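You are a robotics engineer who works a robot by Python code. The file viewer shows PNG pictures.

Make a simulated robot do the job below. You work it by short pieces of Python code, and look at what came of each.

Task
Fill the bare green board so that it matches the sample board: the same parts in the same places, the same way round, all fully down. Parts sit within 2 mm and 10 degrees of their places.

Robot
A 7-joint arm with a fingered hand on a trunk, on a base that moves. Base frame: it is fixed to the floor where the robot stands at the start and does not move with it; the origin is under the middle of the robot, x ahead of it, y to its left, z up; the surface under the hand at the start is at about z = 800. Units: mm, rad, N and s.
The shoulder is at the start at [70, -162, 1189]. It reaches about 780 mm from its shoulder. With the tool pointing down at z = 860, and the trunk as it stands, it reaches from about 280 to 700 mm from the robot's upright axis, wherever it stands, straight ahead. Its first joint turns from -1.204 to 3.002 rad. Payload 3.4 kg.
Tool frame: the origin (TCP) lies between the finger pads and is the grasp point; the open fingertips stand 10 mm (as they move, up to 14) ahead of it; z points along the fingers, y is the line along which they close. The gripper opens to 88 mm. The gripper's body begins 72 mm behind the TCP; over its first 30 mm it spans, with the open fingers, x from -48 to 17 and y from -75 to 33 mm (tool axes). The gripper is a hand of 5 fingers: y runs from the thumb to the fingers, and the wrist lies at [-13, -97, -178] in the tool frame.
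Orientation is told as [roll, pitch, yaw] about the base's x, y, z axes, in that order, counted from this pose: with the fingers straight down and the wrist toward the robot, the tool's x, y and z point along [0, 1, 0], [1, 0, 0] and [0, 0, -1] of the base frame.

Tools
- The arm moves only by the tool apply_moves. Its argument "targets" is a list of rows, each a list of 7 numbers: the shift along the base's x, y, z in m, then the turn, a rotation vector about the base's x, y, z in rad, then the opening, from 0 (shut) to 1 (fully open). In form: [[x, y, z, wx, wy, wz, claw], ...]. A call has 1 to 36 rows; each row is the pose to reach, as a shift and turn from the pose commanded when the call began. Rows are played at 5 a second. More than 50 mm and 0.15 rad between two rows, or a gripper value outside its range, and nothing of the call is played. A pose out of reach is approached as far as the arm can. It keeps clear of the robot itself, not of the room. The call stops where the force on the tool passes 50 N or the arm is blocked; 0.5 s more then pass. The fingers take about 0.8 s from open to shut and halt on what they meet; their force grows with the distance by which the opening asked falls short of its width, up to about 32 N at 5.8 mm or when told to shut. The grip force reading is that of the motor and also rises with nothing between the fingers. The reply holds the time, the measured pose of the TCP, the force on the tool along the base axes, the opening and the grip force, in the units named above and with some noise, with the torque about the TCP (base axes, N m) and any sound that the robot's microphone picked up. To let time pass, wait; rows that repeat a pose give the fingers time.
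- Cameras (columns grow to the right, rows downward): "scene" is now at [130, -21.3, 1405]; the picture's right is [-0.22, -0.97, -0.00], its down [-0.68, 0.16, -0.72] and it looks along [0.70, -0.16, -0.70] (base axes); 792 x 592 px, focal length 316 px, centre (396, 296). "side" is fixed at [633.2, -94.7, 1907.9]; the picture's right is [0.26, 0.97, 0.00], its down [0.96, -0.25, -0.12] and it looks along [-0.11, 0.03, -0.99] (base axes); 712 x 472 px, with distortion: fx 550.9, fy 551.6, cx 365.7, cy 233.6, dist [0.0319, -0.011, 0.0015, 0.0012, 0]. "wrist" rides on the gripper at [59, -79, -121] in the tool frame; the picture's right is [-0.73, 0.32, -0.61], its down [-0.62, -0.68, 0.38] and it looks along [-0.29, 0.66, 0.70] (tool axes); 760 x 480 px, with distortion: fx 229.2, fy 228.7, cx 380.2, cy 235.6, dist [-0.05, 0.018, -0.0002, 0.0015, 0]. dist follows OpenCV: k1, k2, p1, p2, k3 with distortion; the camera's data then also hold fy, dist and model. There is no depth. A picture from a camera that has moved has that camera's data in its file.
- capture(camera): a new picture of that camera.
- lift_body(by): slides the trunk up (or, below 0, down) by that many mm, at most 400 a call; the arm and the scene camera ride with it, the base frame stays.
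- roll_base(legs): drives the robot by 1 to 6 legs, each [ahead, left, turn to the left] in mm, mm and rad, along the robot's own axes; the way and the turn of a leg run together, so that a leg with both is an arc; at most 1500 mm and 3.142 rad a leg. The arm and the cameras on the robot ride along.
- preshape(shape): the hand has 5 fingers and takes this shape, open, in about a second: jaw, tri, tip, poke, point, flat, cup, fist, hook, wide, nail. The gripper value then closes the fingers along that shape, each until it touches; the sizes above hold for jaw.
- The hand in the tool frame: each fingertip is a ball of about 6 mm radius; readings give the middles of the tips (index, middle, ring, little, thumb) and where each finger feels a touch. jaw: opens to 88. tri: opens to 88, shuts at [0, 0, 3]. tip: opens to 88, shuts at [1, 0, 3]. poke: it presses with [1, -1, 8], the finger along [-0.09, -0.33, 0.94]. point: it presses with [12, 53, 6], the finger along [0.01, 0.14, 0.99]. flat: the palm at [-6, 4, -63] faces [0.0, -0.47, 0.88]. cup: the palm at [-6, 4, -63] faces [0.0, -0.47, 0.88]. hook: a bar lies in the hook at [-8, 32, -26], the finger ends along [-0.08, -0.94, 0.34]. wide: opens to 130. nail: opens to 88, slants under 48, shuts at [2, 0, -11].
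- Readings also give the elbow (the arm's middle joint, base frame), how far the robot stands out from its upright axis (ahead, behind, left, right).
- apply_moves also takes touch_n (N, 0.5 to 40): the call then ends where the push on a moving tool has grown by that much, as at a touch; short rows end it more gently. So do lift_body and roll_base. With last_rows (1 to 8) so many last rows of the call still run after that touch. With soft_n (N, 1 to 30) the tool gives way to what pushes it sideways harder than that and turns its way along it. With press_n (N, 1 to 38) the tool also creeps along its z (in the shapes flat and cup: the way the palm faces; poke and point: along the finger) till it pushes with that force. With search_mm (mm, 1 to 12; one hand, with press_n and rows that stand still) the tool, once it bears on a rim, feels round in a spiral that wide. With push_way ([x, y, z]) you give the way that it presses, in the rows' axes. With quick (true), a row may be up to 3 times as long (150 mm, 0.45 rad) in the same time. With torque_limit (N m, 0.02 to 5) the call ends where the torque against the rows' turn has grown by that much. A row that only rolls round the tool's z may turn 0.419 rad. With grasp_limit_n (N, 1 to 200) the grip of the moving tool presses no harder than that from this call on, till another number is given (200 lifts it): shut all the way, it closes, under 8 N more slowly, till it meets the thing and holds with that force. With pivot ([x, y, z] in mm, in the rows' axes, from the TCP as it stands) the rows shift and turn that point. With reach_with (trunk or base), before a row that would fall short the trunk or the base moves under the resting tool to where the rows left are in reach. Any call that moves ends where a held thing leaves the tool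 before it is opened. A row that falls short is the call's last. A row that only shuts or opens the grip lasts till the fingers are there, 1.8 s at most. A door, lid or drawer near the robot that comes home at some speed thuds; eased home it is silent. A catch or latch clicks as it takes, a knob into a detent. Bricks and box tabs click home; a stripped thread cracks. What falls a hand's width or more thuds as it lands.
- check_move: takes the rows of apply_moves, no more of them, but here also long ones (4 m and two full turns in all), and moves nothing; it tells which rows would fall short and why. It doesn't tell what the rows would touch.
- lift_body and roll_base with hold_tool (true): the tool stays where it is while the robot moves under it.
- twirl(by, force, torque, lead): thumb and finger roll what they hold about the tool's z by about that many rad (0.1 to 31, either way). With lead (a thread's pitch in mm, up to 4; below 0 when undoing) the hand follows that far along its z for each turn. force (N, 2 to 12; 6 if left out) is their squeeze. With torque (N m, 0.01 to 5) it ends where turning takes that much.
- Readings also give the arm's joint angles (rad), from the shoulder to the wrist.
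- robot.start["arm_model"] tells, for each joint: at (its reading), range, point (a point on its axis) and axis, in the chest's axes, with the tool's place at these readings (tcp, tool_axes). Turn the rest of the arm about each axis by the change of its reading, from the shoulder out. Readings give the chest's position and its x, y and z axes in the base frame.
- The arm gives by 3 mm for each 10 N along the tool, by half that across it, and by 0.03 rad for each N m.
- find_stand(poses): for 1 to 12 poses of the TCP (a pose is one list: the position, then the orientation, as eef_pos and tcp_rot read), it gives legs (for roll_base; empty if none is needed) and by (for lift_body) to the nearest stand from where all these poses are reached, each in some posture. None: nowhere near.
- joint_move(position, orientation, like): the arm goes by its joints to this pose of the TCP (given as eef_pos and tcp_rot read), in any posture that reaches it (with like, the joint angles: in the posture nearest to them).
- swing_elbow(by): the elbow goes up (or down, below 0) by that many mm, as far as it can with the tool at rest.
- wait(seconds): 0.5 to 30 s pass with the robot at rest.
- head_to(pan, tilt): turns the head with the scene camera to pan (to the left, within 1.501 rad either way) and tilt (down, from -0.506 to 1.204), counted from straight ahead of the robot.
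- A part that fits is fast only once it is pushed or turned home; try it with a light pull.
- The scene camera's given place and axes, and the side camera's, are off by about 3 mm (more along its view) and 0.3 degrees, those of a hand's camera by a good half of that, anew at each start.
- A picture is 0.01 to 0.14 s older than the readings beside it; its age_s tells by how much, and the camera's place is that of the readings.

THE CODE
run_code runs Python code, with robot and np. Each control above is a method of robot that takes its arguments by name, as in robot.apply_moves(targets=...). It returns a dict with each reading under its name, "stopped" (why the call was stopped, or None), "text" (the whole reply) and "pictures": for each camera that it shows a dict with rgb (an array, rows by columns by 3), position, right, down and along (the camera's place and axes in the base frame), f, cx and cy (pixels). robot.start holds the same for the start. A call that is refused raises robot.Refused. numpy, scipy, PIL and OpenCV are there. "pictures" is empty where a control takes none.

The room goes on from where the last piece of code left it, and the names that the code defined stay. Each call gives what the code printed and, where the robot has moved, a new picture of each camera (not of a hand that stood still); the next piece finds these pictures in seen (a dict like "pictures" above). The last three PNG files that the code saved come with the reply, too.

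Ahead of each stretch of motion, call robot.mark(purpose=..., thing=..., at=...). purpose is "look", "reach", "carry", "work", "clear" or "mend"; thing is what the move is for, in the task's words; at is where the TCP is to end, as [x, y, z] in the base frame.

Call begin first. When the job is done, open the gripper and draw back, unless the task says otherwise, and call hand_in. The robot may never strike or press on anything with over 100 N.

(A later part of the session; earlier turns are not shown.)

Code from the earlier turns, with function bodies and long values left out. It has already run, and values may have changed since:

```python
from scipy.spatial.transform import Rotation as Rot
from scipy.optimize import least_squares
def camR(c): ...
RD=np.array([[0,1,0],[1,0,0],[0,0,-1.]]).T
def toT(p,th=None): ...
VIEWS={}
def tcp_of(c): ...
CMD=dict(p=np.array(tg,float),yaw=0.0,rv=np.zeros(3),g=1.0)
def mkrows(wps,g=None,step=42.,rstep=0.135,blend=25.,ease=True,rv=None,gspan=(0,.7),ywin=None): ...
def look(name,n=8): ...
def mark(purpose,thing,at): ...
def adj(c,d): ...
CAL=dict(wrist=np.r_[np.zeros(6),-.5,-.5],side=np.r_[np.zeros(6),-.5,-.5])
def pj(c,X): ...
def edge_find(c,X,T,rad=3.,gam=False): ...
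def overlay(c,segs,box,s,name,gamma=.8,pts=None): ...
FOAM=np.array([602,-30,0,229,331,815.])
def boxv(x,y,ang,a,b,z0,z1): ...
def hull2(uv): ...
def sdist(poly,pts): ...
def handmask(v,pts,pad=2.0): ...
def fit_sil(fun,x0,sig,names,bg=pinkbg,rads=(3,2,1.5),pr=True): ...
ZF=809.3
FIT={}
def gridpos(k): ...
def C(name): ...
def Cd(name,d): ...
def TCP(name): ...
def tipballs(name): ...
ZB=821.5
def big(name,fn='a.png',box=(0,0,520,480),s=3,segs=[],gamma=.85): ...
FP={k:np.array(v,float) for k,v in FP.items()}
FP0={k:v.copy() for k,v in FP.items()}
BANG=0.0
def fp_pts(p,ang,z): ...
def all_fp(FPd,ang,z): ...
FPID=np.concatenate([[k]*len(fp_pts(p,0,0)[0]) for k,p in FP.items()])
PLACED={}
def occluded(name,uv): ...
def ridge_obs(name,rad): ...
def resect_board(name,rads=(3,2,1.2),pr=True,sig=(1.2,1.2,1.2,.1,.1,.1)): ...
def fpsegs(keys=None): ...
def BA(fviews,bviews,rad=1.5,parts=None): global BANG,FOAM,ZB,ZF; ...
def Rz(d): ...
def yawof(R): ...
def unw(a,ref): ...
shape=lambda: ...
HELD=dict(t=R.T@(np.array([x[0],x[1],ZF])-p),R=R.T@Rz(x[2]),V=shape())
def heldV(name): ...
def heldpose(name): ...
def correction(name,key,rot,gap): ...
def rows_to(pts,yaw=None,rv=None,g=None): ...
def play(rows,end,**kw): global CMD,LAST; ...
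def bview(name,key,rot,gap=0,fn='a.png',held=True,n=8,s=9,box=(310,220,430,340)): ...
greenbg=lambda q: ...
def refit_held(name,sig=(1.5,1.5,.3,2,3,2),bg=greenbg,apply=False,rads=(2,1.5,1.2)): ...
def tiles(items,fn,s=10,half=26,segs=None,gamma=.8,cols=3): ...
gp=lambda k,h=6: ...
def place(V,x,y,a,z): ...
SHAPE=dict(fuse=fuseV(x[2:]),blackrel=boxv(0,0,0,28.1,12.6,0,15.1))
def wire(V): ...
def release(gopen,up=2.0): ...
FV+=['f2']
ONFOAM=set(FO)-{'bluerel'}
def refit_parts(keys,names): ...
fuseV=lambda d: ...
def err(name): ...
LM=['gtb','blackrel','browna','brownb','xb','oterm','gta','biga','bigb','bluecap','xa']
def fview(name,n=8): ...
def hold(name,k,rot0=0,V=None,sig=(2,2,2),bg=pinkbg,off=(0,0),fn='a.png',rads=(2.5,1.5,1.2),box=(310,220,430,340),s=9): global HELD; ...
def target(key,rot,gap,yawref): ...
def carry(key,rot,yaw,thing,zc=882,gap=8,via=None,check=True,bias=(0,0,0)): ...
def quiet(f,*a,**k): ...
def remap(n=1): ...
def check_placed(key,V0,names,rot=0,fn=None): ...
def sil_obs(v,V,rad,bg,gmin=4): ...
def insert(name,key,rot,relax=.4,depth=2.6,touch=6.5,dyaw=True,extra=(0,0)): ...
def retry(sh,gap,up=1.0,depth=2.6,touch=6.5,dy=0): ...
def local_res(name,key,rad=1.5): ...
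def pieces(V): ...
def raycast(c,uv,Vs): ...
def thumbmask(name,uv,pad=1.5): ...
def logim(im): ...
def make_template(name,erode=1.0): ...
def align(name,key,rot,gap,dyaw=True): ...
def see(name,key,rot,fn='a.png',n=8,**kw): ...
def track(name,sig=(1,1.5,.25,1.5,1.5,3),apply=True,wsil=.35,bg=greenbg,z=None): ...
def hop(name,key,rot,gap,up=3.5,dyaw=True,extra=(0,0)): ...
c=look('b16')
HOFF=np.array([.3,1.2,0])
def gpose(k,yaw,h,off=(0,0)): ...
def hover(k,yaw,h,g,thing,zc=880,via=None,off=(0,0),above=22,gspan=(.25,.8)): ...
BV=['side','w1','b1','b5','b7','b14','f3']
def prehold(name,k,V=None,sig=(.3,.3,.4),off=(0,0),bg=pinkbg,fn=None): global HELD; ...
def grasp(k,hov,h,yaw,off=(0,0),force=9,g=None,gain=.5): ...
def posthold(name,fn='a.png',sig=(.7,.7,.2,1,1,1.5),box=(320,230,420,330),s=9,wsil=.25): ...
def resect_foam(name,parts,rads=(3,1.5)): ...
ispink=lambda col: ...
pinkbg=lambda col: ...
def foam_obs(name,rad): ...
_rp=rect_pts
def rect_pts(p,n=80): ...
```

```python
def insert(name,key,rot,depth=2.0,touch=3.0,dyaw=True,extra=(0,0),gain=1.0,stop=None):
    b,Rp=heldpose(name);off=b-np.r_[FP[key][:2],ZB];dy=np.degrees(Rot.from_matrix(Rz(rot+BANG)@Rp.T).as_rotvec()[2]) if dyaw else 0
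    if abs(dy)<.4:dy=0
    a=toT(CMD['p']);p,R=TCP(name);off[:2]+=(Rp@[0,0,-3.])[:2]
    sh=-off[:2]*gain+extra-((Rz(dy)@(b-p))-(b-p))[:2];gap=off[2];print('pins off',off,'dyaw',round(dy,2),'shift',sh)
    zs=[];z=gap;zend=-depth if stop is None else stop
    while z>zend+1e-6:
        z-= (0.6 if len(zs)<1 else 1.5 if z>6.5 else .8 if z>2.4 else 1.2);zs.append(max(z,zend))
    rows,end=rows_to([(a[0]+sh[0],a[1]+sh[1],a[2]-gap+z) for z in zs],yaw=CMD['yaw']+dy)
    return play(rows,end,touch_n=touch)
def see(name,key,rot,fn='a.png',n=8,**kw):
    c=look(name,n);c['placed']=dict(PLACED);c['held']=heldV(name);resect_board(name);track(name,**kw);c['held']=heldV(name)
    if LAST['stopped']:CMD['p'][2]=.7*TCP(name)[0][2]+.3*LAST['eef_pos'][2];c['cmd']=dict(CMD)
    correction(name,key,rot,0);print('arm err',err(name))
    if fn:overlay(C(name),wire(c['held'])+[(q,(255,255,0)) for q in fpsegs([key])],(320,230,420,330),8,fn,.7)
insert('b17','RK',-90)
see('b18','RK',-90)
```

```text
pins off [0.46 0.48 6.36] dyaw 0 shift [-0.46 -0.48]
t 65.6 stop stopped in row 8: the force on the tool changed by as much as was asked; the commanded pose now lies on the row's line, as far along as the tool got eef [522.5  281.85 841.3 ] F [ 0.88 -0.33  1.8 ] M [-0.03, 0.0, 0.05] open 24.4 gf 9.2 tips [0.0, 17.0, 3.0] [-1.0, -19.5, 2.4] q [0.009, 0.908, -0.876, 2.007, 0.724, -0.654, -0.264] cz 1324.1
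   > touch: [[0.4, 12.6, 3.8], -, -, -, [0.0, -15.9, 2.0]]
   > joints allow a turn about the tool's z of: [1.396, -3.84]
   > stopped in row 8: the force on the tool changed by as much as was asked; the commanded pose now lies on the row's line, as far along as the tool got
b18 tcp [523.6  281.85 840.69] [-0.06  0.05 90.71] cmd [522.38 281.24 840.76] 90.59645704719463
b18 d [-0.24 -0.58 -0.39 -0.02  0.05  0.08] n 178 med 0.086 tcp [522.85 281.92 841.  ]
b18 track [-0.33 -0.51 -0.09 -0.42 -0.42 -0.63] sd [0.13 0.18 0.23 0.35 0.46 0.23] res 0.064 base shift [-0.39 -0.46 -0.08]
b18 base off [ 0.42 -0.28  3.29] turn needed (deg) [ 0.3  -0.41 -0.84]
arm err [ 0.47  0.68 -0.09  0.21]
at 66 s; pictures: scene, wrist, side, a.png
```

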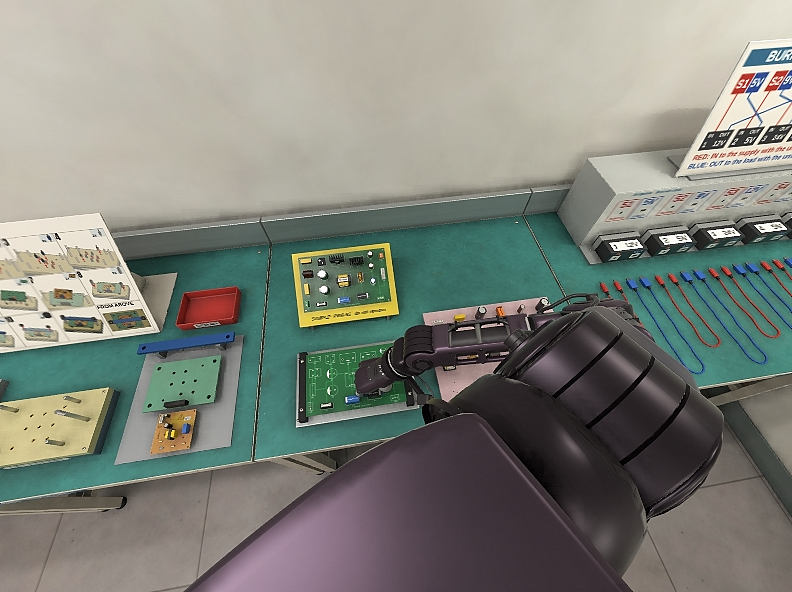

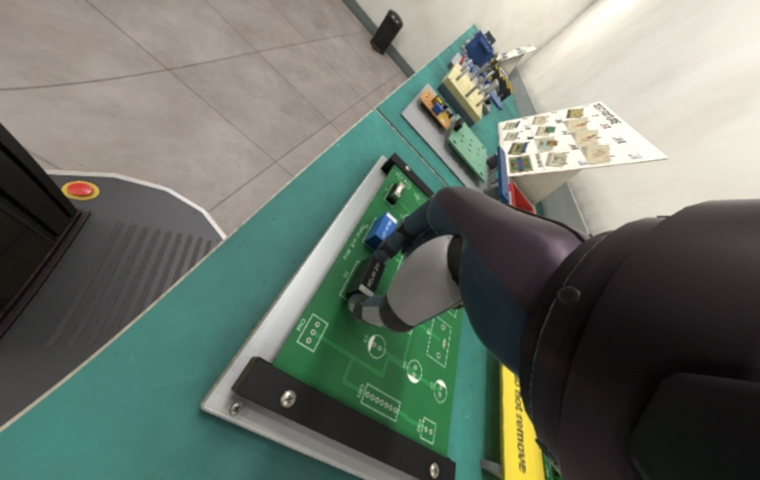

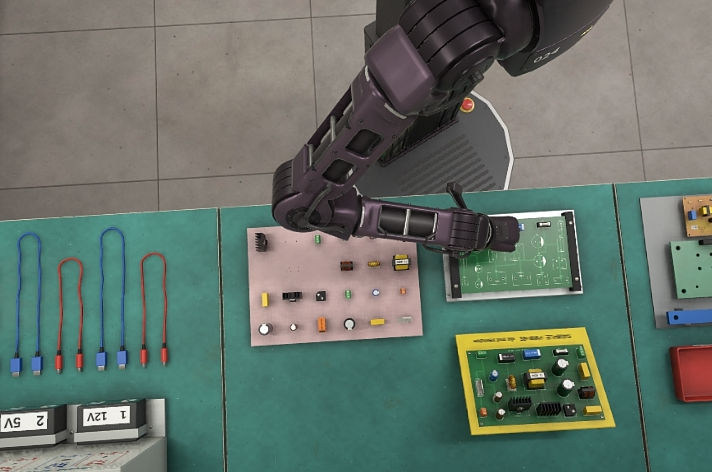

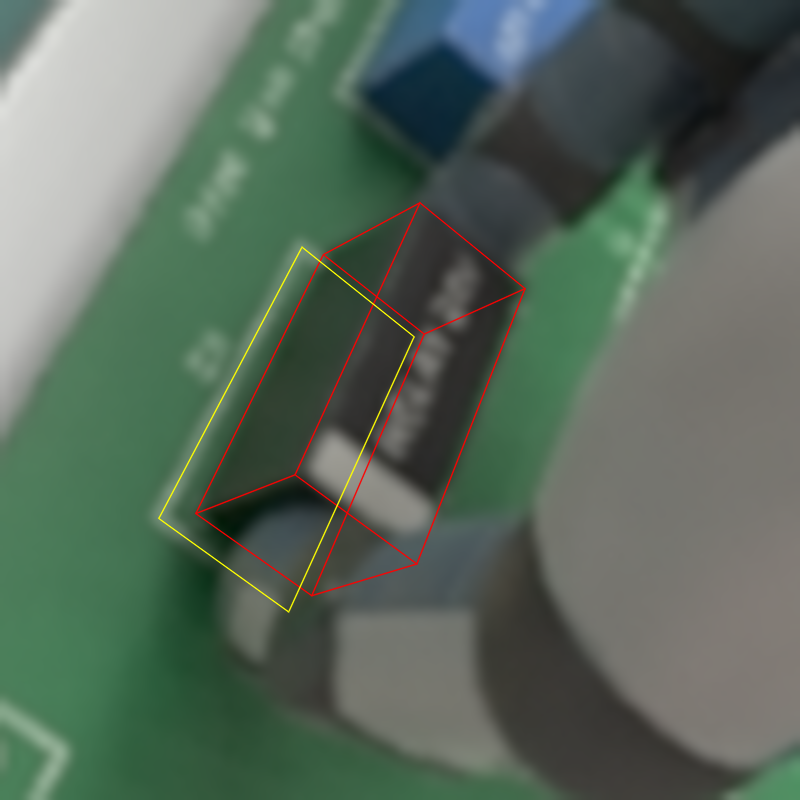

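```python
def slide(sh,dy=0,pre=.5,n=3):
    a=toT(CMD['p']);sh=np.array(sh,float);R=[]
    for f in np.linspace(0,1,n+1)[1:]:
        r_,end=rows_to([a+[*(sh*f),-pre*f]],yaw=CMD['yaw']+dy*f);R+=r_
    return play(R,end)
slide((-1.1,.3),-.8,pre=.5)
see('b19','RK',-90)
```

```text
t 66.4 stop None eef [520.52 282.06 841.5 ] F [ 1.53 -0.51  3.3 ] M [-0.01, 0.0, 0.01] open 24.4 gf 8.7 tips [0.0, 17.0, 3.0] [-1.0, -19.5, 2.4] q [-0.01, 0.902, -0.862, 2.014, 0.698, -0.653, -0.239] cz 1324.2
   > touch: [[-0.1, 13.7, 3.8], -, -, -, [-1.4, -15.3, 1.6]]
   > joints allow a turn about the tool's z of: [1.222, -3.84]
b19 tcp [520.26 281.72 841.  ] [-0.09 -0.15 89.71] cmd [521.28 281.54 840.59] 89.79645704719464
b19 d [ 0.94  1.11  0.75 -0.03  0.11  0.17] n 163 med 0.098 tcp [521.67 281.73 840.52]
b19 track [-1.09 -0.13 -0.05 -0.81 -0.67 -1.94] sd [0.12 0.17 0.22 0.34 0.39 0.23] res 0.062 base shift [-1.16 -0.06 -0.04]
b19 base off [ 0.04 -0.02  2.78] turn needed (deg) [-0.22 -0.1  -1.24]
arm err [ 0.39  0.19 -0.06  0.09]
at 66 s; pictures: scene, wrist, side, a.png
```

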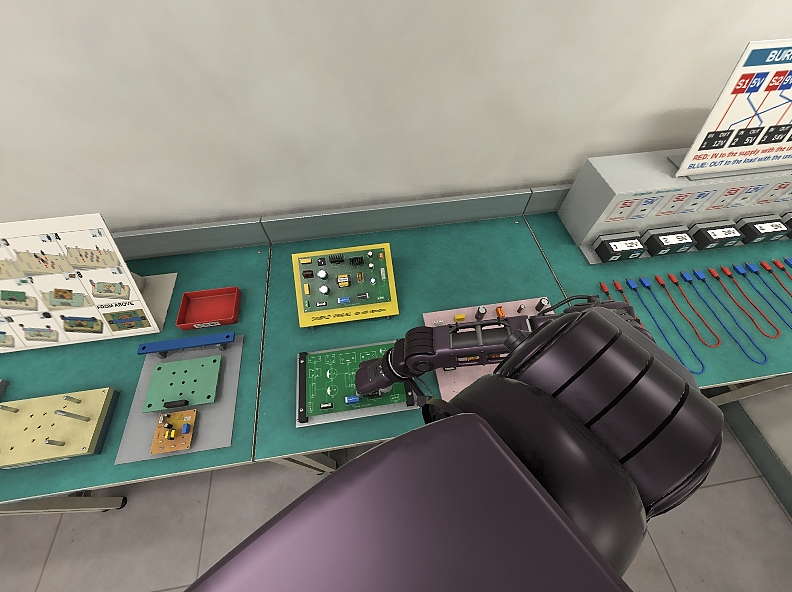

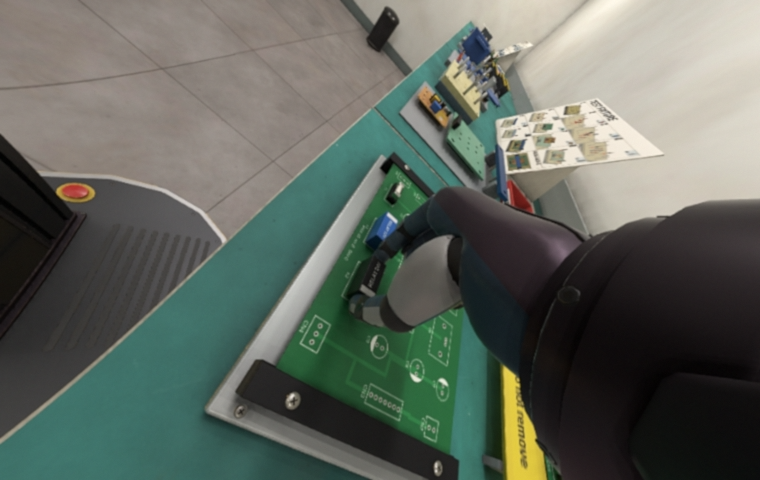

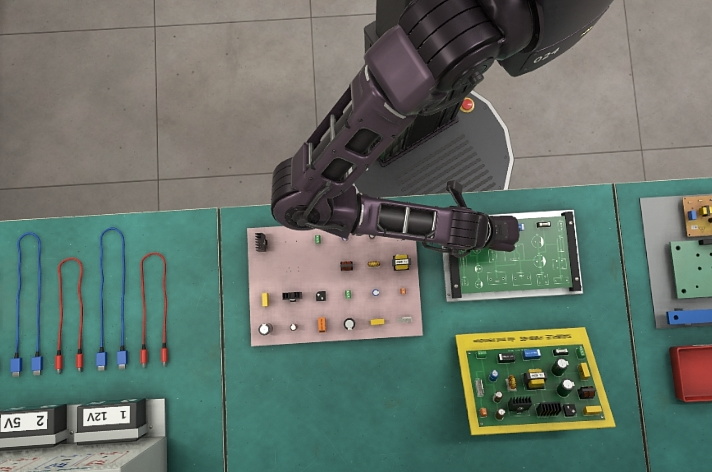

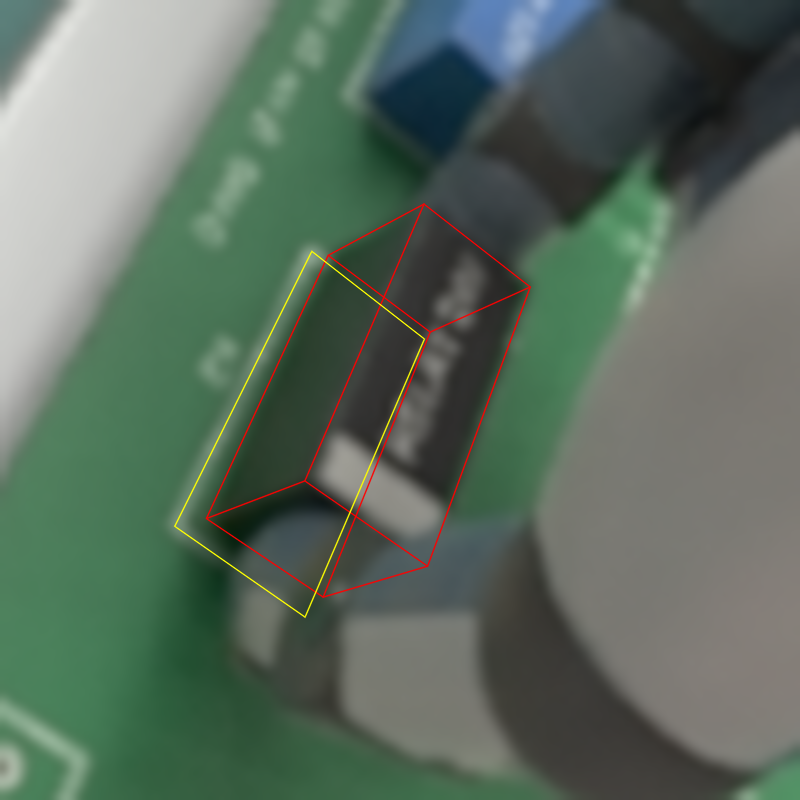

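```python
a=toT(CMD['p'])
play(*rows_to([a+[.5,-.1,-z] for z in(.3,.9,1.5,2.2,3,3.8,4.6)],yaw=CMD['yaw']-.3),touch_n=4)
see('b20','RK',-90)
```

```text
t 68.0 stop stopped in row 5: the force on the tool changed by as much as was asked; the commanded pose now lies on the row's line, as far along as the tool got eef [521.8  281.81 841.5 ] F [0.22 0.96 2.3 ] M [0.04, 0.02, 0.02] open 24.7 gf 9.1 tips [0.0, 17.0, 3.0] [0.3, -18.8, 2.9] q [-0.005, 0.902, -0.864, 2.011, 0.705, -0.653, -0.241] cz 1324.1
   > touch: [[0.3, 12.4, 2.4], -, -, -, [0.4, -15.5, 2.1]]
   > joints allow a turn about the tool's z of: [1.222, -3.84]
   > stopped in row 5: the force on the tool changed by as much as was asked; the commanded pose now lies on the row's line, as far along as the tool got
b20 tcp [521.48 281.69 839.88] [-0.04 -0.03 89.76] cmd [521.78 281.44 840.81] 89.49645704719464
b20 d [ 1.28 -0.01  0.14  0.   -0.01 -0.02] n 165 med 0.09 tcp [522.46 282.2  840.57]
b20 track [-0.13 -0.47 -0.08 -0.92  0.89 -0.46] sd [0.13 0.19 0.24 0.44 0.59 0.31] res 0.09 base shift [ 0.03 -0.33 -0.13]
b20 base off [-0.38  0.19  2.91] turn needed (deg) [-0.34 -1.76  0.37]
arm err [ 0.68  0.77 -0.28  0.25]
at 68 s; pictures: scene, wrist, side, a.png
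```

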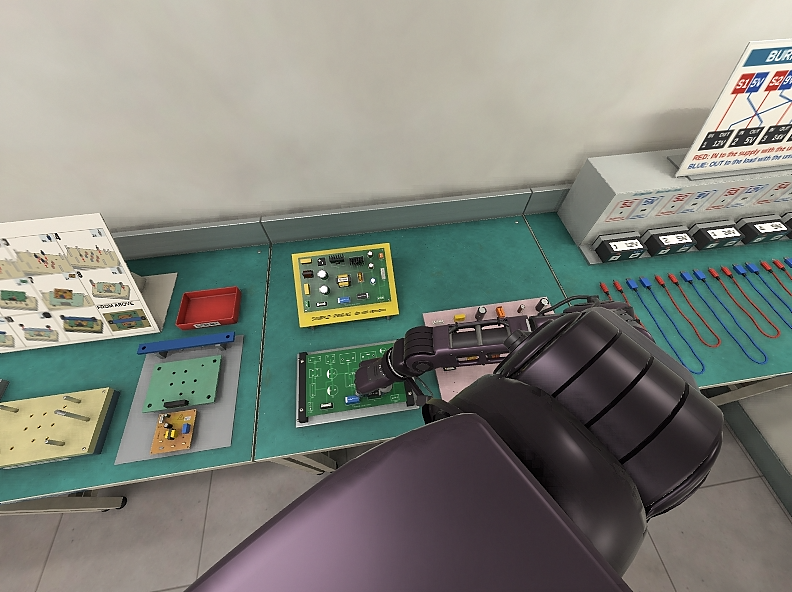

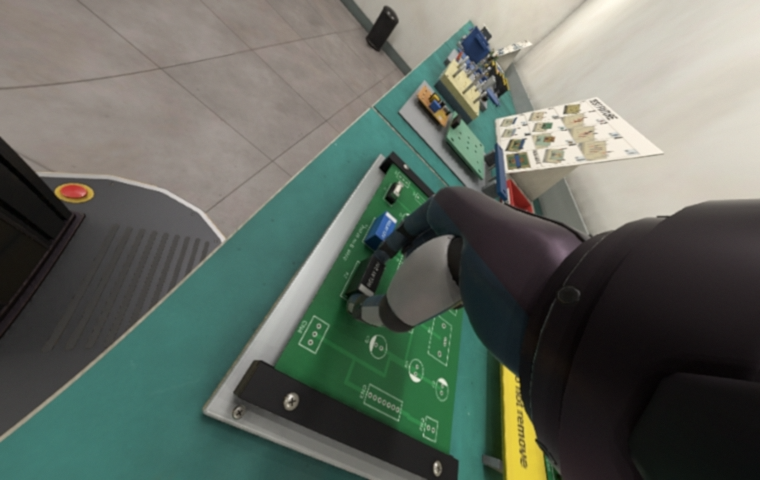

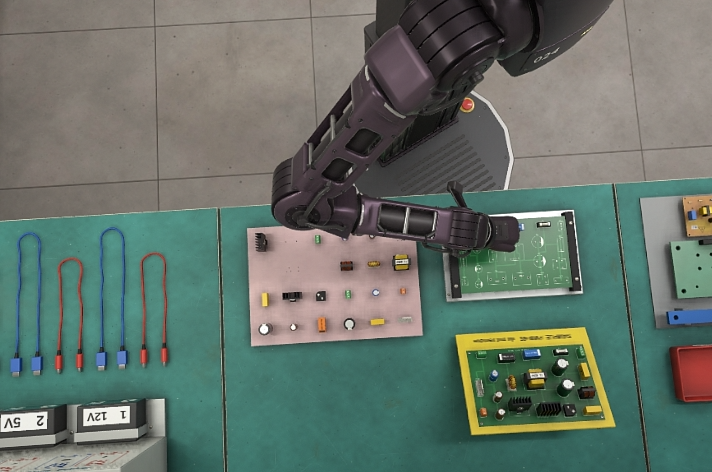

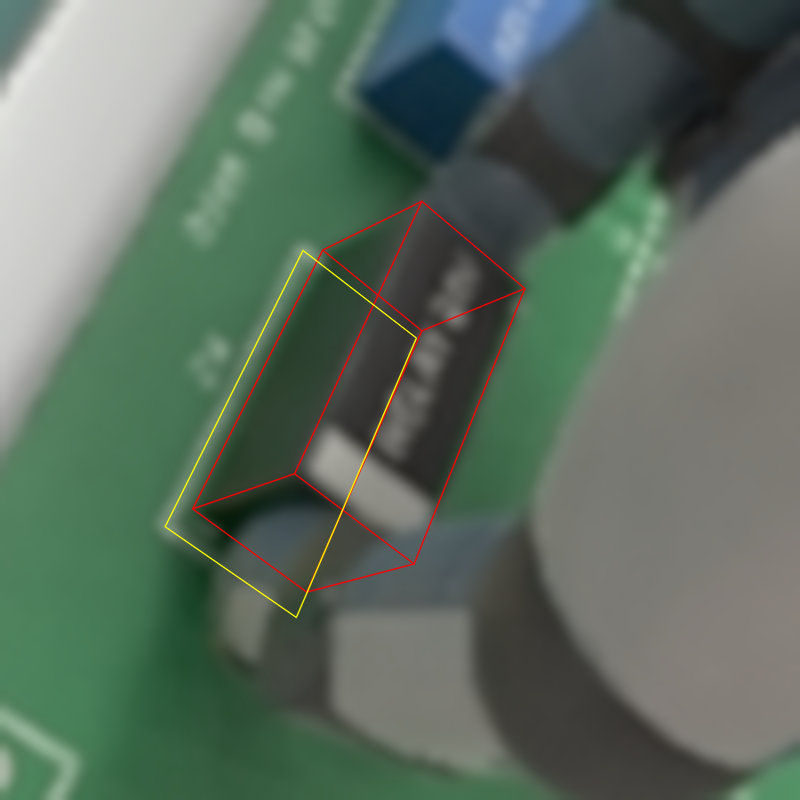

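```python
PIN=3.95
def touchz(name,key,rot,**kw):
    "pins stand on the board: fix the part's height in the hand from that"
    for i in range(2):
        b,_=heldpose(name);dz=(HELD['t']-HELD['t0'])[2]-(PIN-(b[2]-ZB));track(name,z=dz,sig=(1,1.5,.1,1.5,1.5,3),**kw)
    HELD['dz']=dz+.1*max(LAST['ft_force'][2],0);correction(name,key,rot,0)
touchz('b20','RK',-90)
def nudge(name,key,rot,gap,dyaw=True,gain=1.0):
    b,Rp=heldpose(name);off=b-np.r_[FP[key][:2],ZB];dy=np.degrees(Rot.from_matrix(Rz(rot+BANG)@Rp.T).as_rotvec()[2]) if dyaw else 0
    if abs(dy)<.4:dy=0
    off[:2]+=(Rp@[0,0,-3.])[:2]
    a=toT(CMD['p']);p,R=TCP(name);sh=-off[:2]*gain-((Rz(dy)@(b-p))-(b-p))[:2];z=gap-off[2];print('pins off',off,'shift',sh,round(dy,2))
    if z>0:
        r1,_=rows_to([a+[0,0,z+1.2]]);r2,end=rows_to([a+[*sh,z+1.2],a+[*sh,z]],yaw=CMD['yaw']+dy);return play(r1+r2,end)
    return play(*rows_to([a+[*sh,z*.5],a+[*sh,z]],yaw=CMD['yaw']+dy))
nudge('b20','RK',-90,4.9)
see('b21','RK',-90)
```

```text
b20 track [ 0.42 -1.22 -1.17 -0.34  1.03 -0.2 ] sd [0.08 0.1  0.1  0.4  0.54 0.29] res 0.086 base shift [ 0.59 -1.17 -1.21]
b20 track [ 0.42 -1.23 -1.17 -0.34  1.03 -0.2 ] sd [0.08 0.1  0.1  0.4  0.54 0.29] res 0.086 base shift [ 0.59 -1.18 -1.21]
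b20 base off [-0.95 -0.65  3.99] turn needed (deg) [ 0.24 -1.9   0.64]
pins off [-1.05 -0.66  3.99] shift [1.05 0.69] 0.64
t 68.9 stop None eef [523.15 283.71 841.9 ] F [-0.76 -0.25 -0.9 ] M [0.04, 0.0, 0.01] open 24.7 gf 8.8 tips [0.0, 17.0, 3.0] [0.3, -18.8, 2.9] q [0.005, 0.902, -0.871, 2.009, 0.714, -0.656, -0.251] cz 1324.1
   > touch: [[-0.3, 13.3, 2.9], -, -, -, [0.1, -16.9, 2.8]]
   > joints allow a turn about the tool's z of: [1.396, -3.84]
b21 tcp [522.96 282.81 841.45] [-0.03 -0.09 90.22] cmd [522.82 282.13 841.76] 90.13522128787697
b21 d [ 0.21 -0.25  0.44 -0.02  0.04  0.04] n 172 med 0.083 tcp [523.   283.34 841.33]
b21 track [ 0.61 -1.27 -0.9  -0.6  -0.41  1.07] sd [0.13 0.19 0.24 0.45 0.59 0.29] res 0.089 base shift [ 0.52 -1.14 -0.9 ]
b21 base off [-0.34  0.5   4.44] turn needed (deg) [-0.05 -0.47  1.39]
arm err [ 0.17  1.21 -0.43  0.14]
at 69 s; pictures: scene, wrist, side, a.png
```

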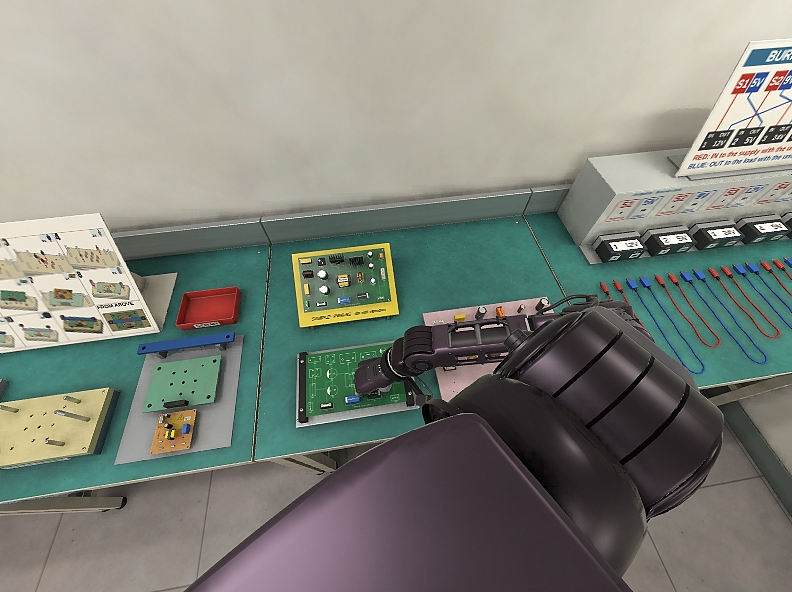

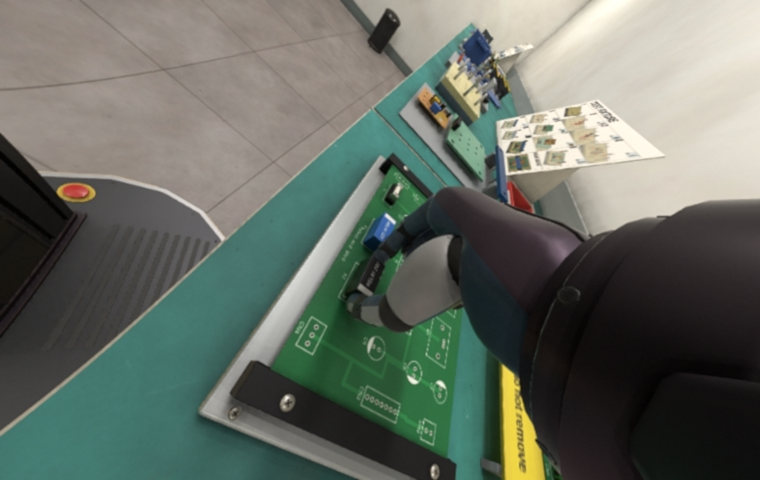

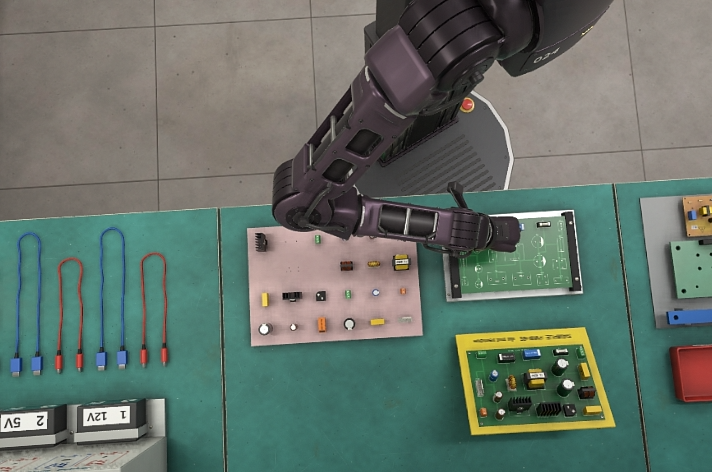

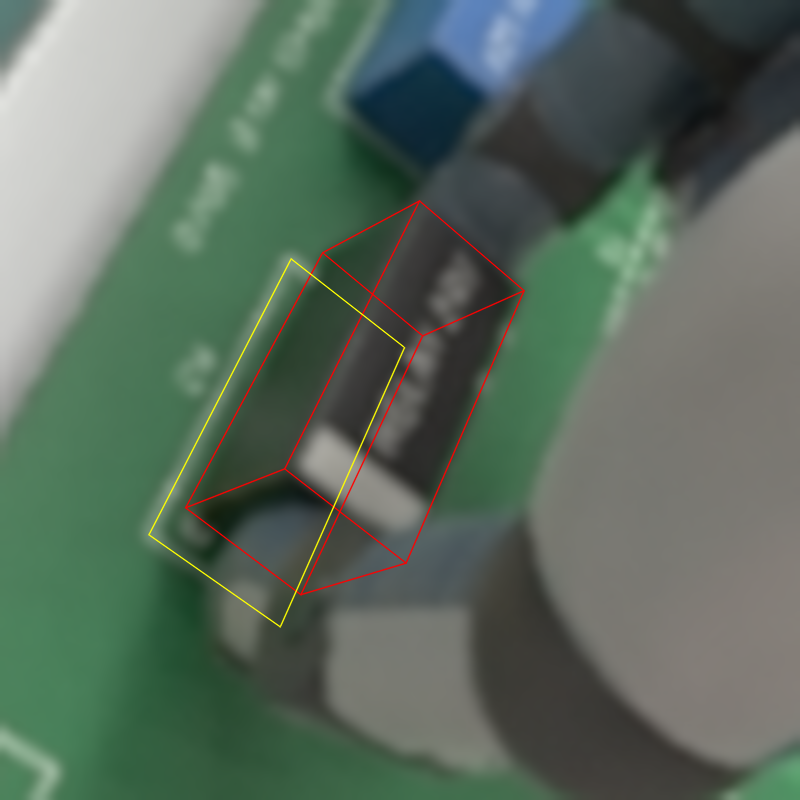

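```python
def insert(name,key,rot,depth=2.0,touch=3.0,dyaw=True,extra=(0,0),gain=1.0,stop=None):
    b,Rp=heldpose(name);off=b-np.r_[FP[key][:2],ZB];dy=np.degrees(Rot.from_matrix(Rz(rot+BANG)@Rp.T).as_rotvec()[2]) if dyaw else 0
    if abs(dy)<.4:dy=0
    a=toT(CMD['p']);p,R=TCP(name);off[:2]+=(Rp@[0,0,-3.])[:2]
    sh=-off[:2]*gain+extra-((Rz(dy)@(b-p))-(b-p))[:2];gap=off[2];print('pins off',off,'dyaw',round(dy,2),'shift',sh)
    z=gap-(.5 if gap>5.5 else 0);zs=[z];zend=-depth if stop is None else stop
    while z>zend+1e-6:
        z-= (1.5 if z>6.5 else .8 if z>2.4 else 1.2);zs.append(max(z,zend))
    rows,end=rows_to([(a[0]+sh[0],a[1]+sh[1],a[2]-gap+z) for z in zs],yaw=CMD['yaw']+dy)
    return play(rows,end,touch_n=touch)
insert('b21','RK',-90,gain=.9)
see('b22','RK',-90)
```

```text
pins off [-0.36  0.51  4.44] dyaw 1.39 shift [ 0.32 -0.4 ]
t 70.9 stop stopped in row 8: the force on the tool changed by as much as was asked; the commanded pose now lies on the row's line, as far along as the tool got eef [523.09 282.47 838.5 ] F [-1.37  0.24  1.6 ] M [0.0, 0.04, 0.01] open 23.6 gf 9.1 tips [0.0, 17.0, 3.0] [0.2, -18.5, 2.6] q [0.021, 0.906, -0.89, 1.986, 0.745, -0.637, -0.286] cz 1324.1
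   > touch: [[-0.2, 14.1, 3.5], -, -, -, [-0.2, -15.6, 3.0]]
   > joints allow a turn about the tool's z of: [1.396, -3.84]
   > stopped in row 8: the force on the tool changed by as much as was asked; the commanded pose now lies on the row's line, as far along as the tool got
b22 tcp [523.71 281.69 836.48] [-0.   -0.13 91.21] cmd [523.14 281.72 838.02] 91.52322506953152
b22 d [ 0.64 -0.49 -0.07 -0.01 -0.    0.04] n 169 med 0.093 tcp [523.83 282.22 837.14]
b22 track [ 0.71 -0.93 -0.99 -0.08  3.29  0.76] sd [0.11 0.17 0.22 0.33 0.36 0.22] res 0.058 base shift [ 1.24 -0.89 -1.11]
b22 base off [-0.22 -0.41  0.45] turn needed (deg) [ 0.47 -4.16  0.08]
arm err [ 0.69  0.49 -0.41 -0.28]
at 71 s; pictures: scene, wrist, side, a.png
```

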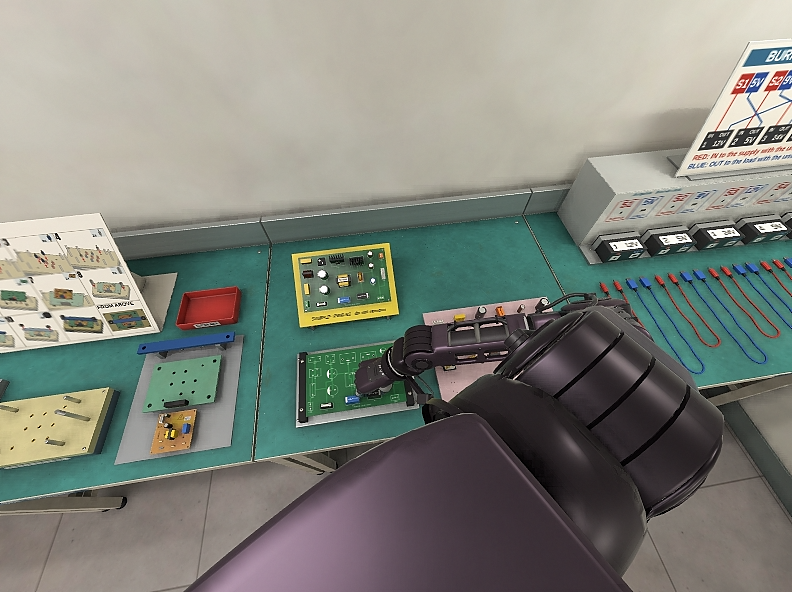

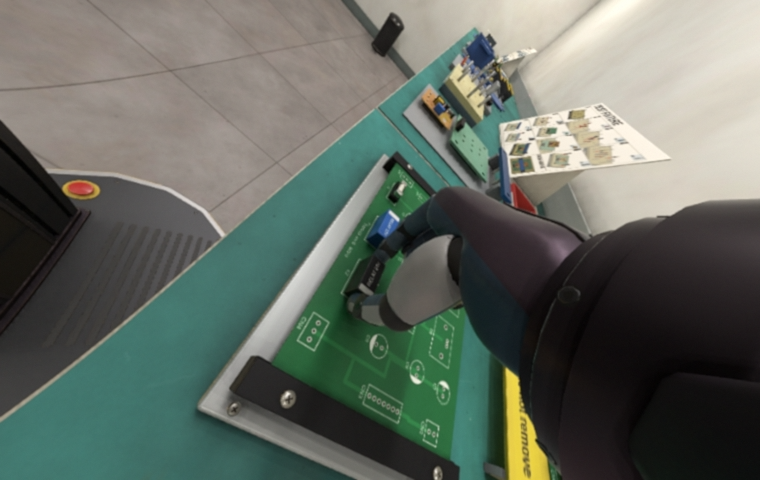

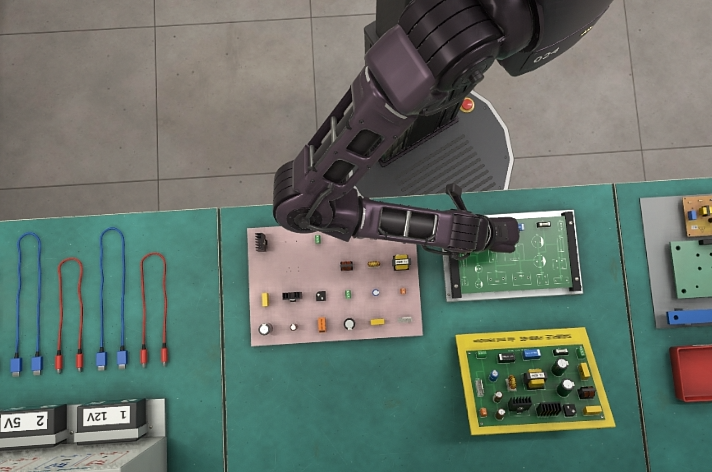

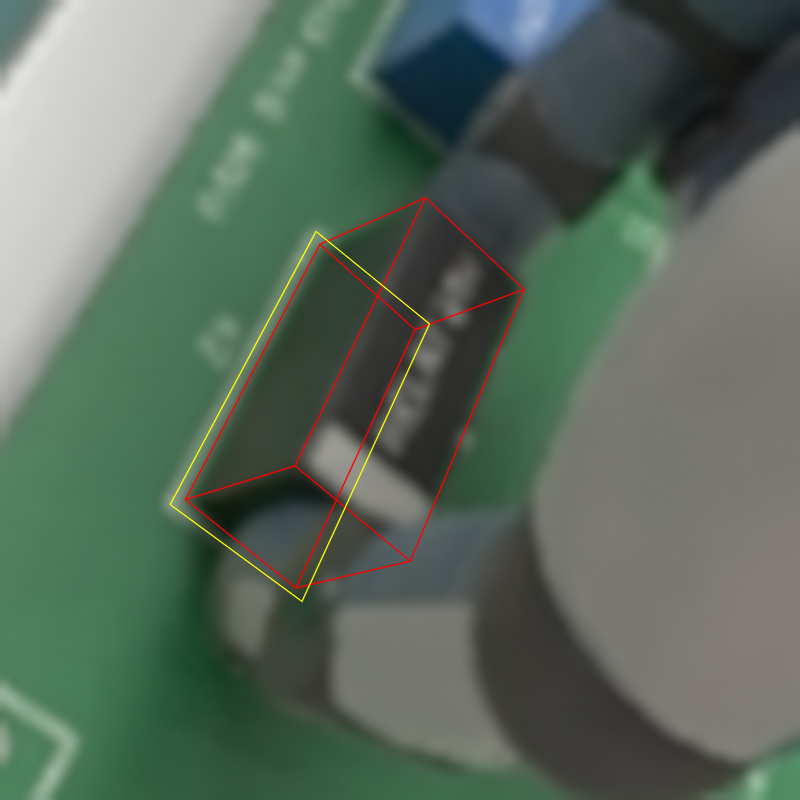

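```python
def home(sh=(0,0),dz=2.2):
    a=toT(CMD['p']);return play(*rows_to([a+[*sh,-dz*f] for f in(.35,.7,1)]))
mark('work','black relay',(*FP['RK'][:2],ZB+13))
home((-.9,0),2.3)
see('b23','RK',-90)
```

```text
t 71.8 stop None eef [521.4  282.24 837.2 ] F [0.29 0.06 4.3 ] M [-0.04, 0.02, -0.05] open 23.6 gf 8.8 tips [0.0, 17.0, 3.0] [0.2, -18.5, 2.6] q [0.017, 0.902, -0.89, 1.986, 0.738, -0.635, -0.286] cz 1324.2
   > touch: [[-0.8, 14.3, 3.8], -, -, -, [-0.9, -15.0, 3.3]]
   > joints allow a turn about the tool's z of: [1.396, -3.84]
b23 tcp [523.2  281.7  836.21] [-0.05 -0.19 91.13] cmd [522.24 281.72 835.25] 91.52322506953152
b23 d [ 0.35 -0.57  0.26 -0.04  0.01  0.1 ] n 161 med 0.091 tcp [523.12 282.47 836.51]
b23 track [ 0.13 -0.57 -1.02 -0.64  0.96  0.09] sd [0.11 0.17 0.22 0.3  0.32 0.19] res 0.051 base shift [ 0.29 -0.46 -1.07]
b23 base off [ 0.01  0.31 -0.22] turn needed (deg) [-0.18 -1.77 -0.57]
arm err [ 0.87  0.74  1.26 -0.29]
at 72 s; pictures: scene, wrist, side, a.png
```

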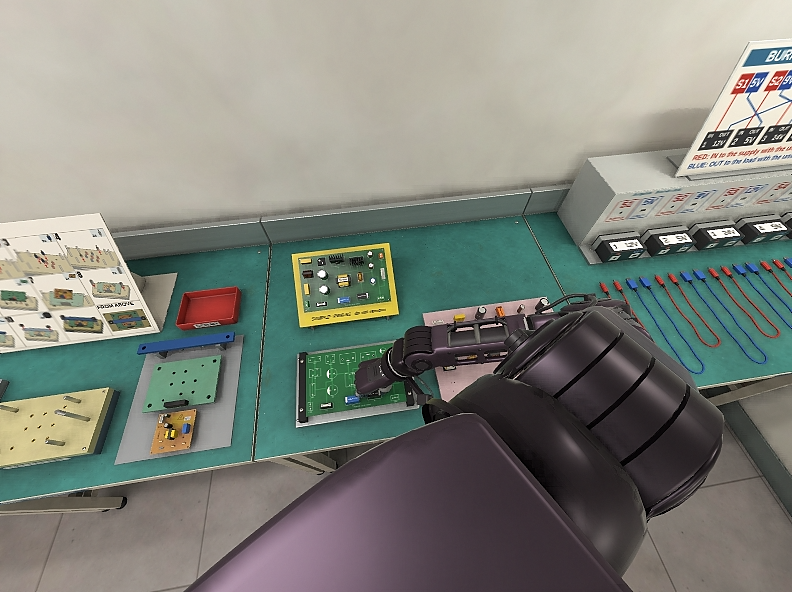

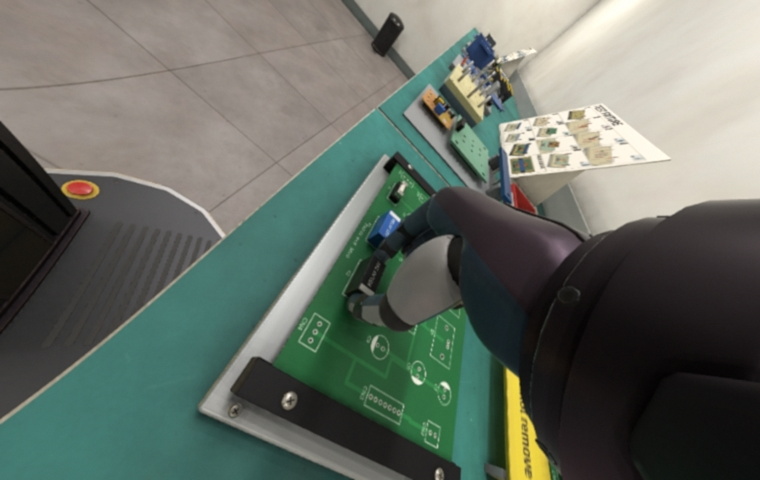

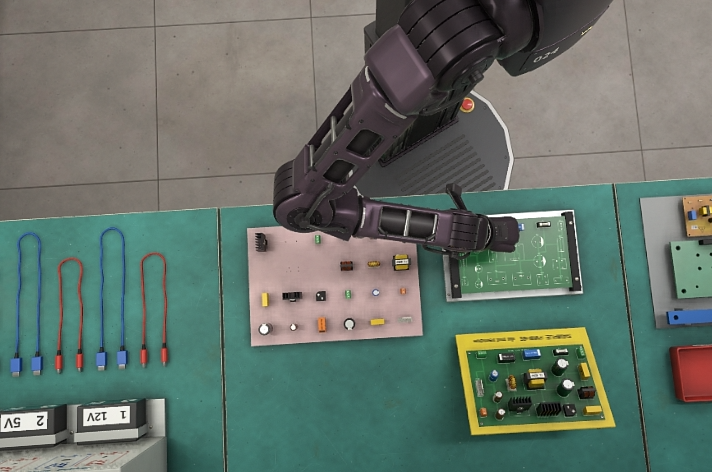

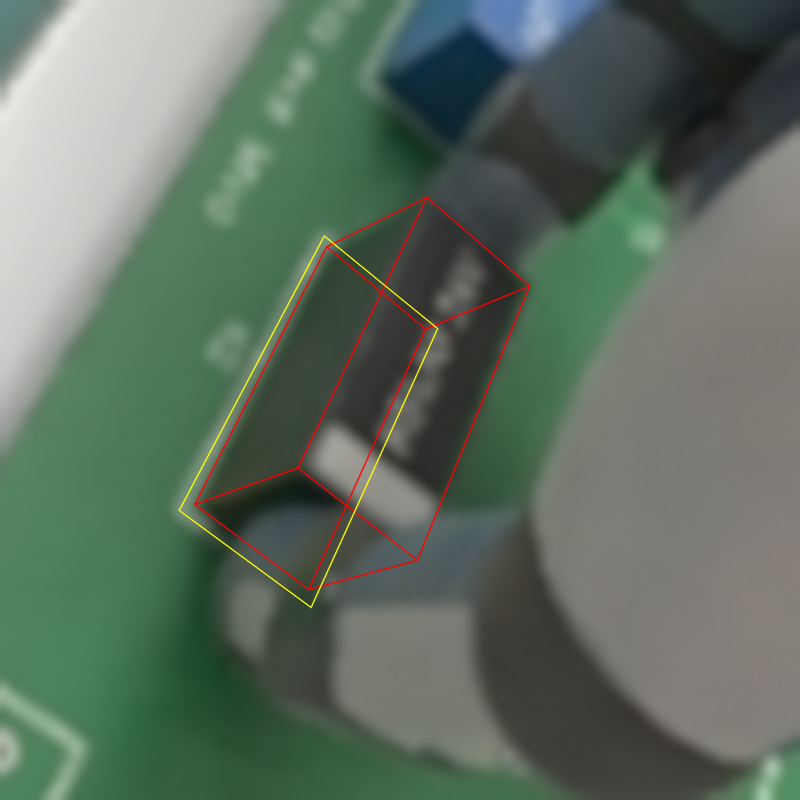

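```python
TIES=[('h1','b3',1.1),('h2','b8',2.2),('h3','b18',1.8)]
import inspect
def BA(fviews,bviews,rad=1.5,pr=True):
    global FOAM,ZB,BANG,ZF
    fo={k:foam_obs(k,rad+.5) for k in fviews};bo={k:ridge_obs(k,rad) for k in bviews}
    allv=list(dict.fromkeys(list(fviews)+list(bviews)));vs=[k for k in allv if k!='side'];ks=list(FP);sz=np.cumsum([0]+[len(FP[k]) for k in ks])
    x0=np.r_[CAL['wrist'],CAL['side'],FOAM,ZB,BANG,np.concatenate([FP[k] for k in ks]),np.concatenate([VIEWS[k].get('d',np.zeros(6)) for k in vs])];o=24+sz[-1]
    fp0=np.concatenate([FP0[k] for k in ks]);ties=[t for t in TIES if t[0] in vs and t[1] in vs]
    def raw(x,k):j=vs.index(k);return adj(VIEWS[k],np.r_[x[o+6*j:o+6*j+6],0,0])
    def cam(x,k):return adj(VIEWS[k],x[8:16]) if k=='side' else adj(raw(x,k),x[:8])
    def tie(x):return np.array([(tcp_of(raw(x,b))[0][2]+.13*F-x[22]-PIN)-(tcp_of(raw(x,h))[0][2]-x[21]) for h,b,F in ties])
    def res(x,parts_=False):
        XF=rect_pts(x[16:22])[0];XB=all_fp({k:x[24+sz[j]:24+sz[j+1]] for j,k in enumerate(ks)},x[23],x[22])[0];out=[]
        for k in allv:
            c=cam(x,k);e=[]
            if k in fo:i,uv,n=fo[k];e.append(((pj(c,XF[i])-uv)*n).sum(1)/.7)
            if k in bo:i,uv,n=bo[k];e.append(((pj(c,XB[i])-uv)*n).sum(1)/(1. if k=='side' else .35))
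            out.append(np.concatenate(e))
        if parts_:return out
        pri=np.r_[(x[:8]-np.r_[np.zeros(6),-.4,-.4])/[1.3,1.3,2,.15,.15,.15,.3,.3],(x[8:16]-np.r_[np.zeros(6),-.4,-.4])/[2,2,4,.3,.3,.3,.3,.3],(x[24:o]-fp0)/4,x[o:]/np.tile([.7,.7,.7,.08,.08,.08],len(vs))]
        e=np.concatenate(out);return np.r_[np.sign(e)*np.sqrt(np.log1p(e*e)),pri,tie(x)/.15]
    from scipy.sparse import lil_matrix
    outs=res(x0,True);N=sum(map(len,outs));M=N+16+sz[-1]+6*len(vs);sp=lil_matrix((M+len(ties),len(x0)),dtype=int);a=0
    for k,e in zip(allv,outs):
        sp[a:a+len(e),:24]=1
        if k!='side':j=vs.index(k);sp[a:a+len(e),o+6*j:o+6*j+6]=1
        if k in bo:
            b=a+(len(fo[k][0]) if k in fo else 0)
            for m,ii in enumerate(bo[k][0]):j=ks.index(FPID[ii]);sp[b+m,24+sz[j]:24+sz[j+1]]=1
        a+=len(e)
    for m,j in enumerate(list(range(16))+list(range(24,len(x0)))):sp[N+m,j]=1
    for m,t in enumerate(ties):
        sp[M+m,21:23]=1
        for k in t[:2]:j=vs.index(k);sp[M+m,o+6*j:o+6*j+6]=1
    from scipy.optimize._numdiff import approx_derivative,group_columns
    sp=sp.tocsr();grp=group_columns(sp);x=x0.copy();t0=tie(x)
    for it in range(8):
        J=approx_derivative(res,x,method='2-point',abs_step=1e-4,sparsity=(sp,grp)).tocsr();e=res(x);Hh=(J.T@J).toarray();dx=-np.linalg.solve(Hh+1e-6*np.eye(len(x)),J.T@e)
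        st=1.
        while st>.01 and (res(x+st*dx)**2).sum()>(e**2).sum():st/=2
        x=x+st*dx
        if np.abs(st*dx).max()<.003:break
    CAL['wrist'],CAL['side'],FOAM,ZB,BANG=x[:8],x[8:16],x[16:22],x[22],x[23];ZF=FOAM[5]
    for j,k in enumerate(ks):FP[k]=x[24+sz[j]:24+sz[j+1]]
    for j,k in enumerate(vs):VIEWS[k]['d']=x[o+6*j:o+6*j+6]
    for k,(V,rot) in PSH.items():PLACED[k]=place(V,*FP[k][:2],rot+BANG,ZB)
    print('wrist',CAL['wrist'],'foam',FOAM,'ZB',round(ZB,2),'ang',round(BANG,3),'ties',t0,'->',tie(x))
    if pr:print(' | '.join(f"{k}:{len(e)}/{np.median(np.abs(e)):.2f}" for k,e in zip(allv,res(x,True)) if len(e)))
PSH=dict(RB=(boxv(0,0,0,12.8,28.4,0,15.3),0),FU=(SHAPE['fuse'],0))
FV=['side','w0','w1','w2','f1','h1','f2','h2','f3','h3'];BV=['side','w1','b1','b3','b7','b8','f3','h3','b17','b18']
BA(FV,BV,1.4);BA(FV,BV,1.3)
print({k:np.round(v,1).tolist() for k,v in FP.items()})
tiles([('h3',gp('gtb')),('f3',gp('gtb')),('f3',gp('oterm')),('w2',gp('header',4)),('h3',gp('toroid',12)),('h3',gp('browna',15))],'a.png',s=7,half=37)
```

```text
wrist [ 0.16  0.13 -0.04  0.11 -0.1   0.06 -0.46 -0.43] foam [600.18 -32.62   0.17 232.7  336.67 810.48] ZB 823.99 ang 0.136 ties [ 0.17 -0.57 -0.48] -> [-0.01 -0.04 -0.01]
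side:689/0.16 | w0:271/0.10 | w1:357/0.11 | w2:76/0.05 | f1:200/0.08 | h1:184/0.08 | f2:120/0.07 | h2:104/0.07 | f3:230/0.12 | h3:170/0.14 | b1:255/0.17 | b3:191/0.18 | b7:171/0.15 | b8:173/0.17 | b17:177/0.16 | b18:181/0.19
wrist [ 0.16  0.13 -0.04  0.11 -0.1   0.06 -0.46 -0.43] foam [600.19 -32.63   0.17 232.69 336.67 810.5 ] ZB 824.0 ang 0.143 ties [-0.01 -0.04 -0.01] -> [-0.01 -0.04 -0.01]
side:687/0.16 | w0:270/0.10 | w1:356/0.11 | w2:75/0.06 | f1:200/0.08 | h1:183/0.08 | f2:121/0.07 | h2:104/0.07 | f3:230/0.13 | h3:171/0.15 | b1:257/0.17 | b3:233/0.16 | b7:171/0.16 | b8:171/0.17 | b17:175/0.16 | b18:174/0.19
{'GB': [510.2, 238.5, 11.3, 17.2], 'RK': [521.1, 282.5, 14.5, 30.5], 'RB': [516.7, 330.6, 13.9, 30.6], 'FU': [513.8, 386.6, 11.3, 27.3], 'GA': [518.7, 421.6, 17.3, 11.6], 'TO': [569.1, 282.6, 23.4, 15.3], 'CC': [555.3, 252.6, 14.2], 'CB': [593.2, 252.8, 14.2], 'CA': [623.3, 250.5, 14.1], 'HS2': [613.1, 286.7, 23.3, 35.3], 'HS1': [617.0, 334.8, 23.4, 35.3], 'TR': [565.0, 324.7, 31.4, 37.3], 'X1': [624.9, 411.1, 11.3, 27.6], 'BR': [620.9, 374.9, 20.1, 20.8], 'OT': [617.4, 223.7, 12.5, 11.3], 'HD': [570.7, 224.6, 32.6, 10.5], 'CH': [592.6, 411.0, 19.2, 25.8], 'X2': [554.9, 416.9, 27.0, 11.5], 'BA': [584.9, 372.7, 23.0], 'BB': [546.9, 372.5, 22.9]}
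at 72 s; pictures: a.png
```

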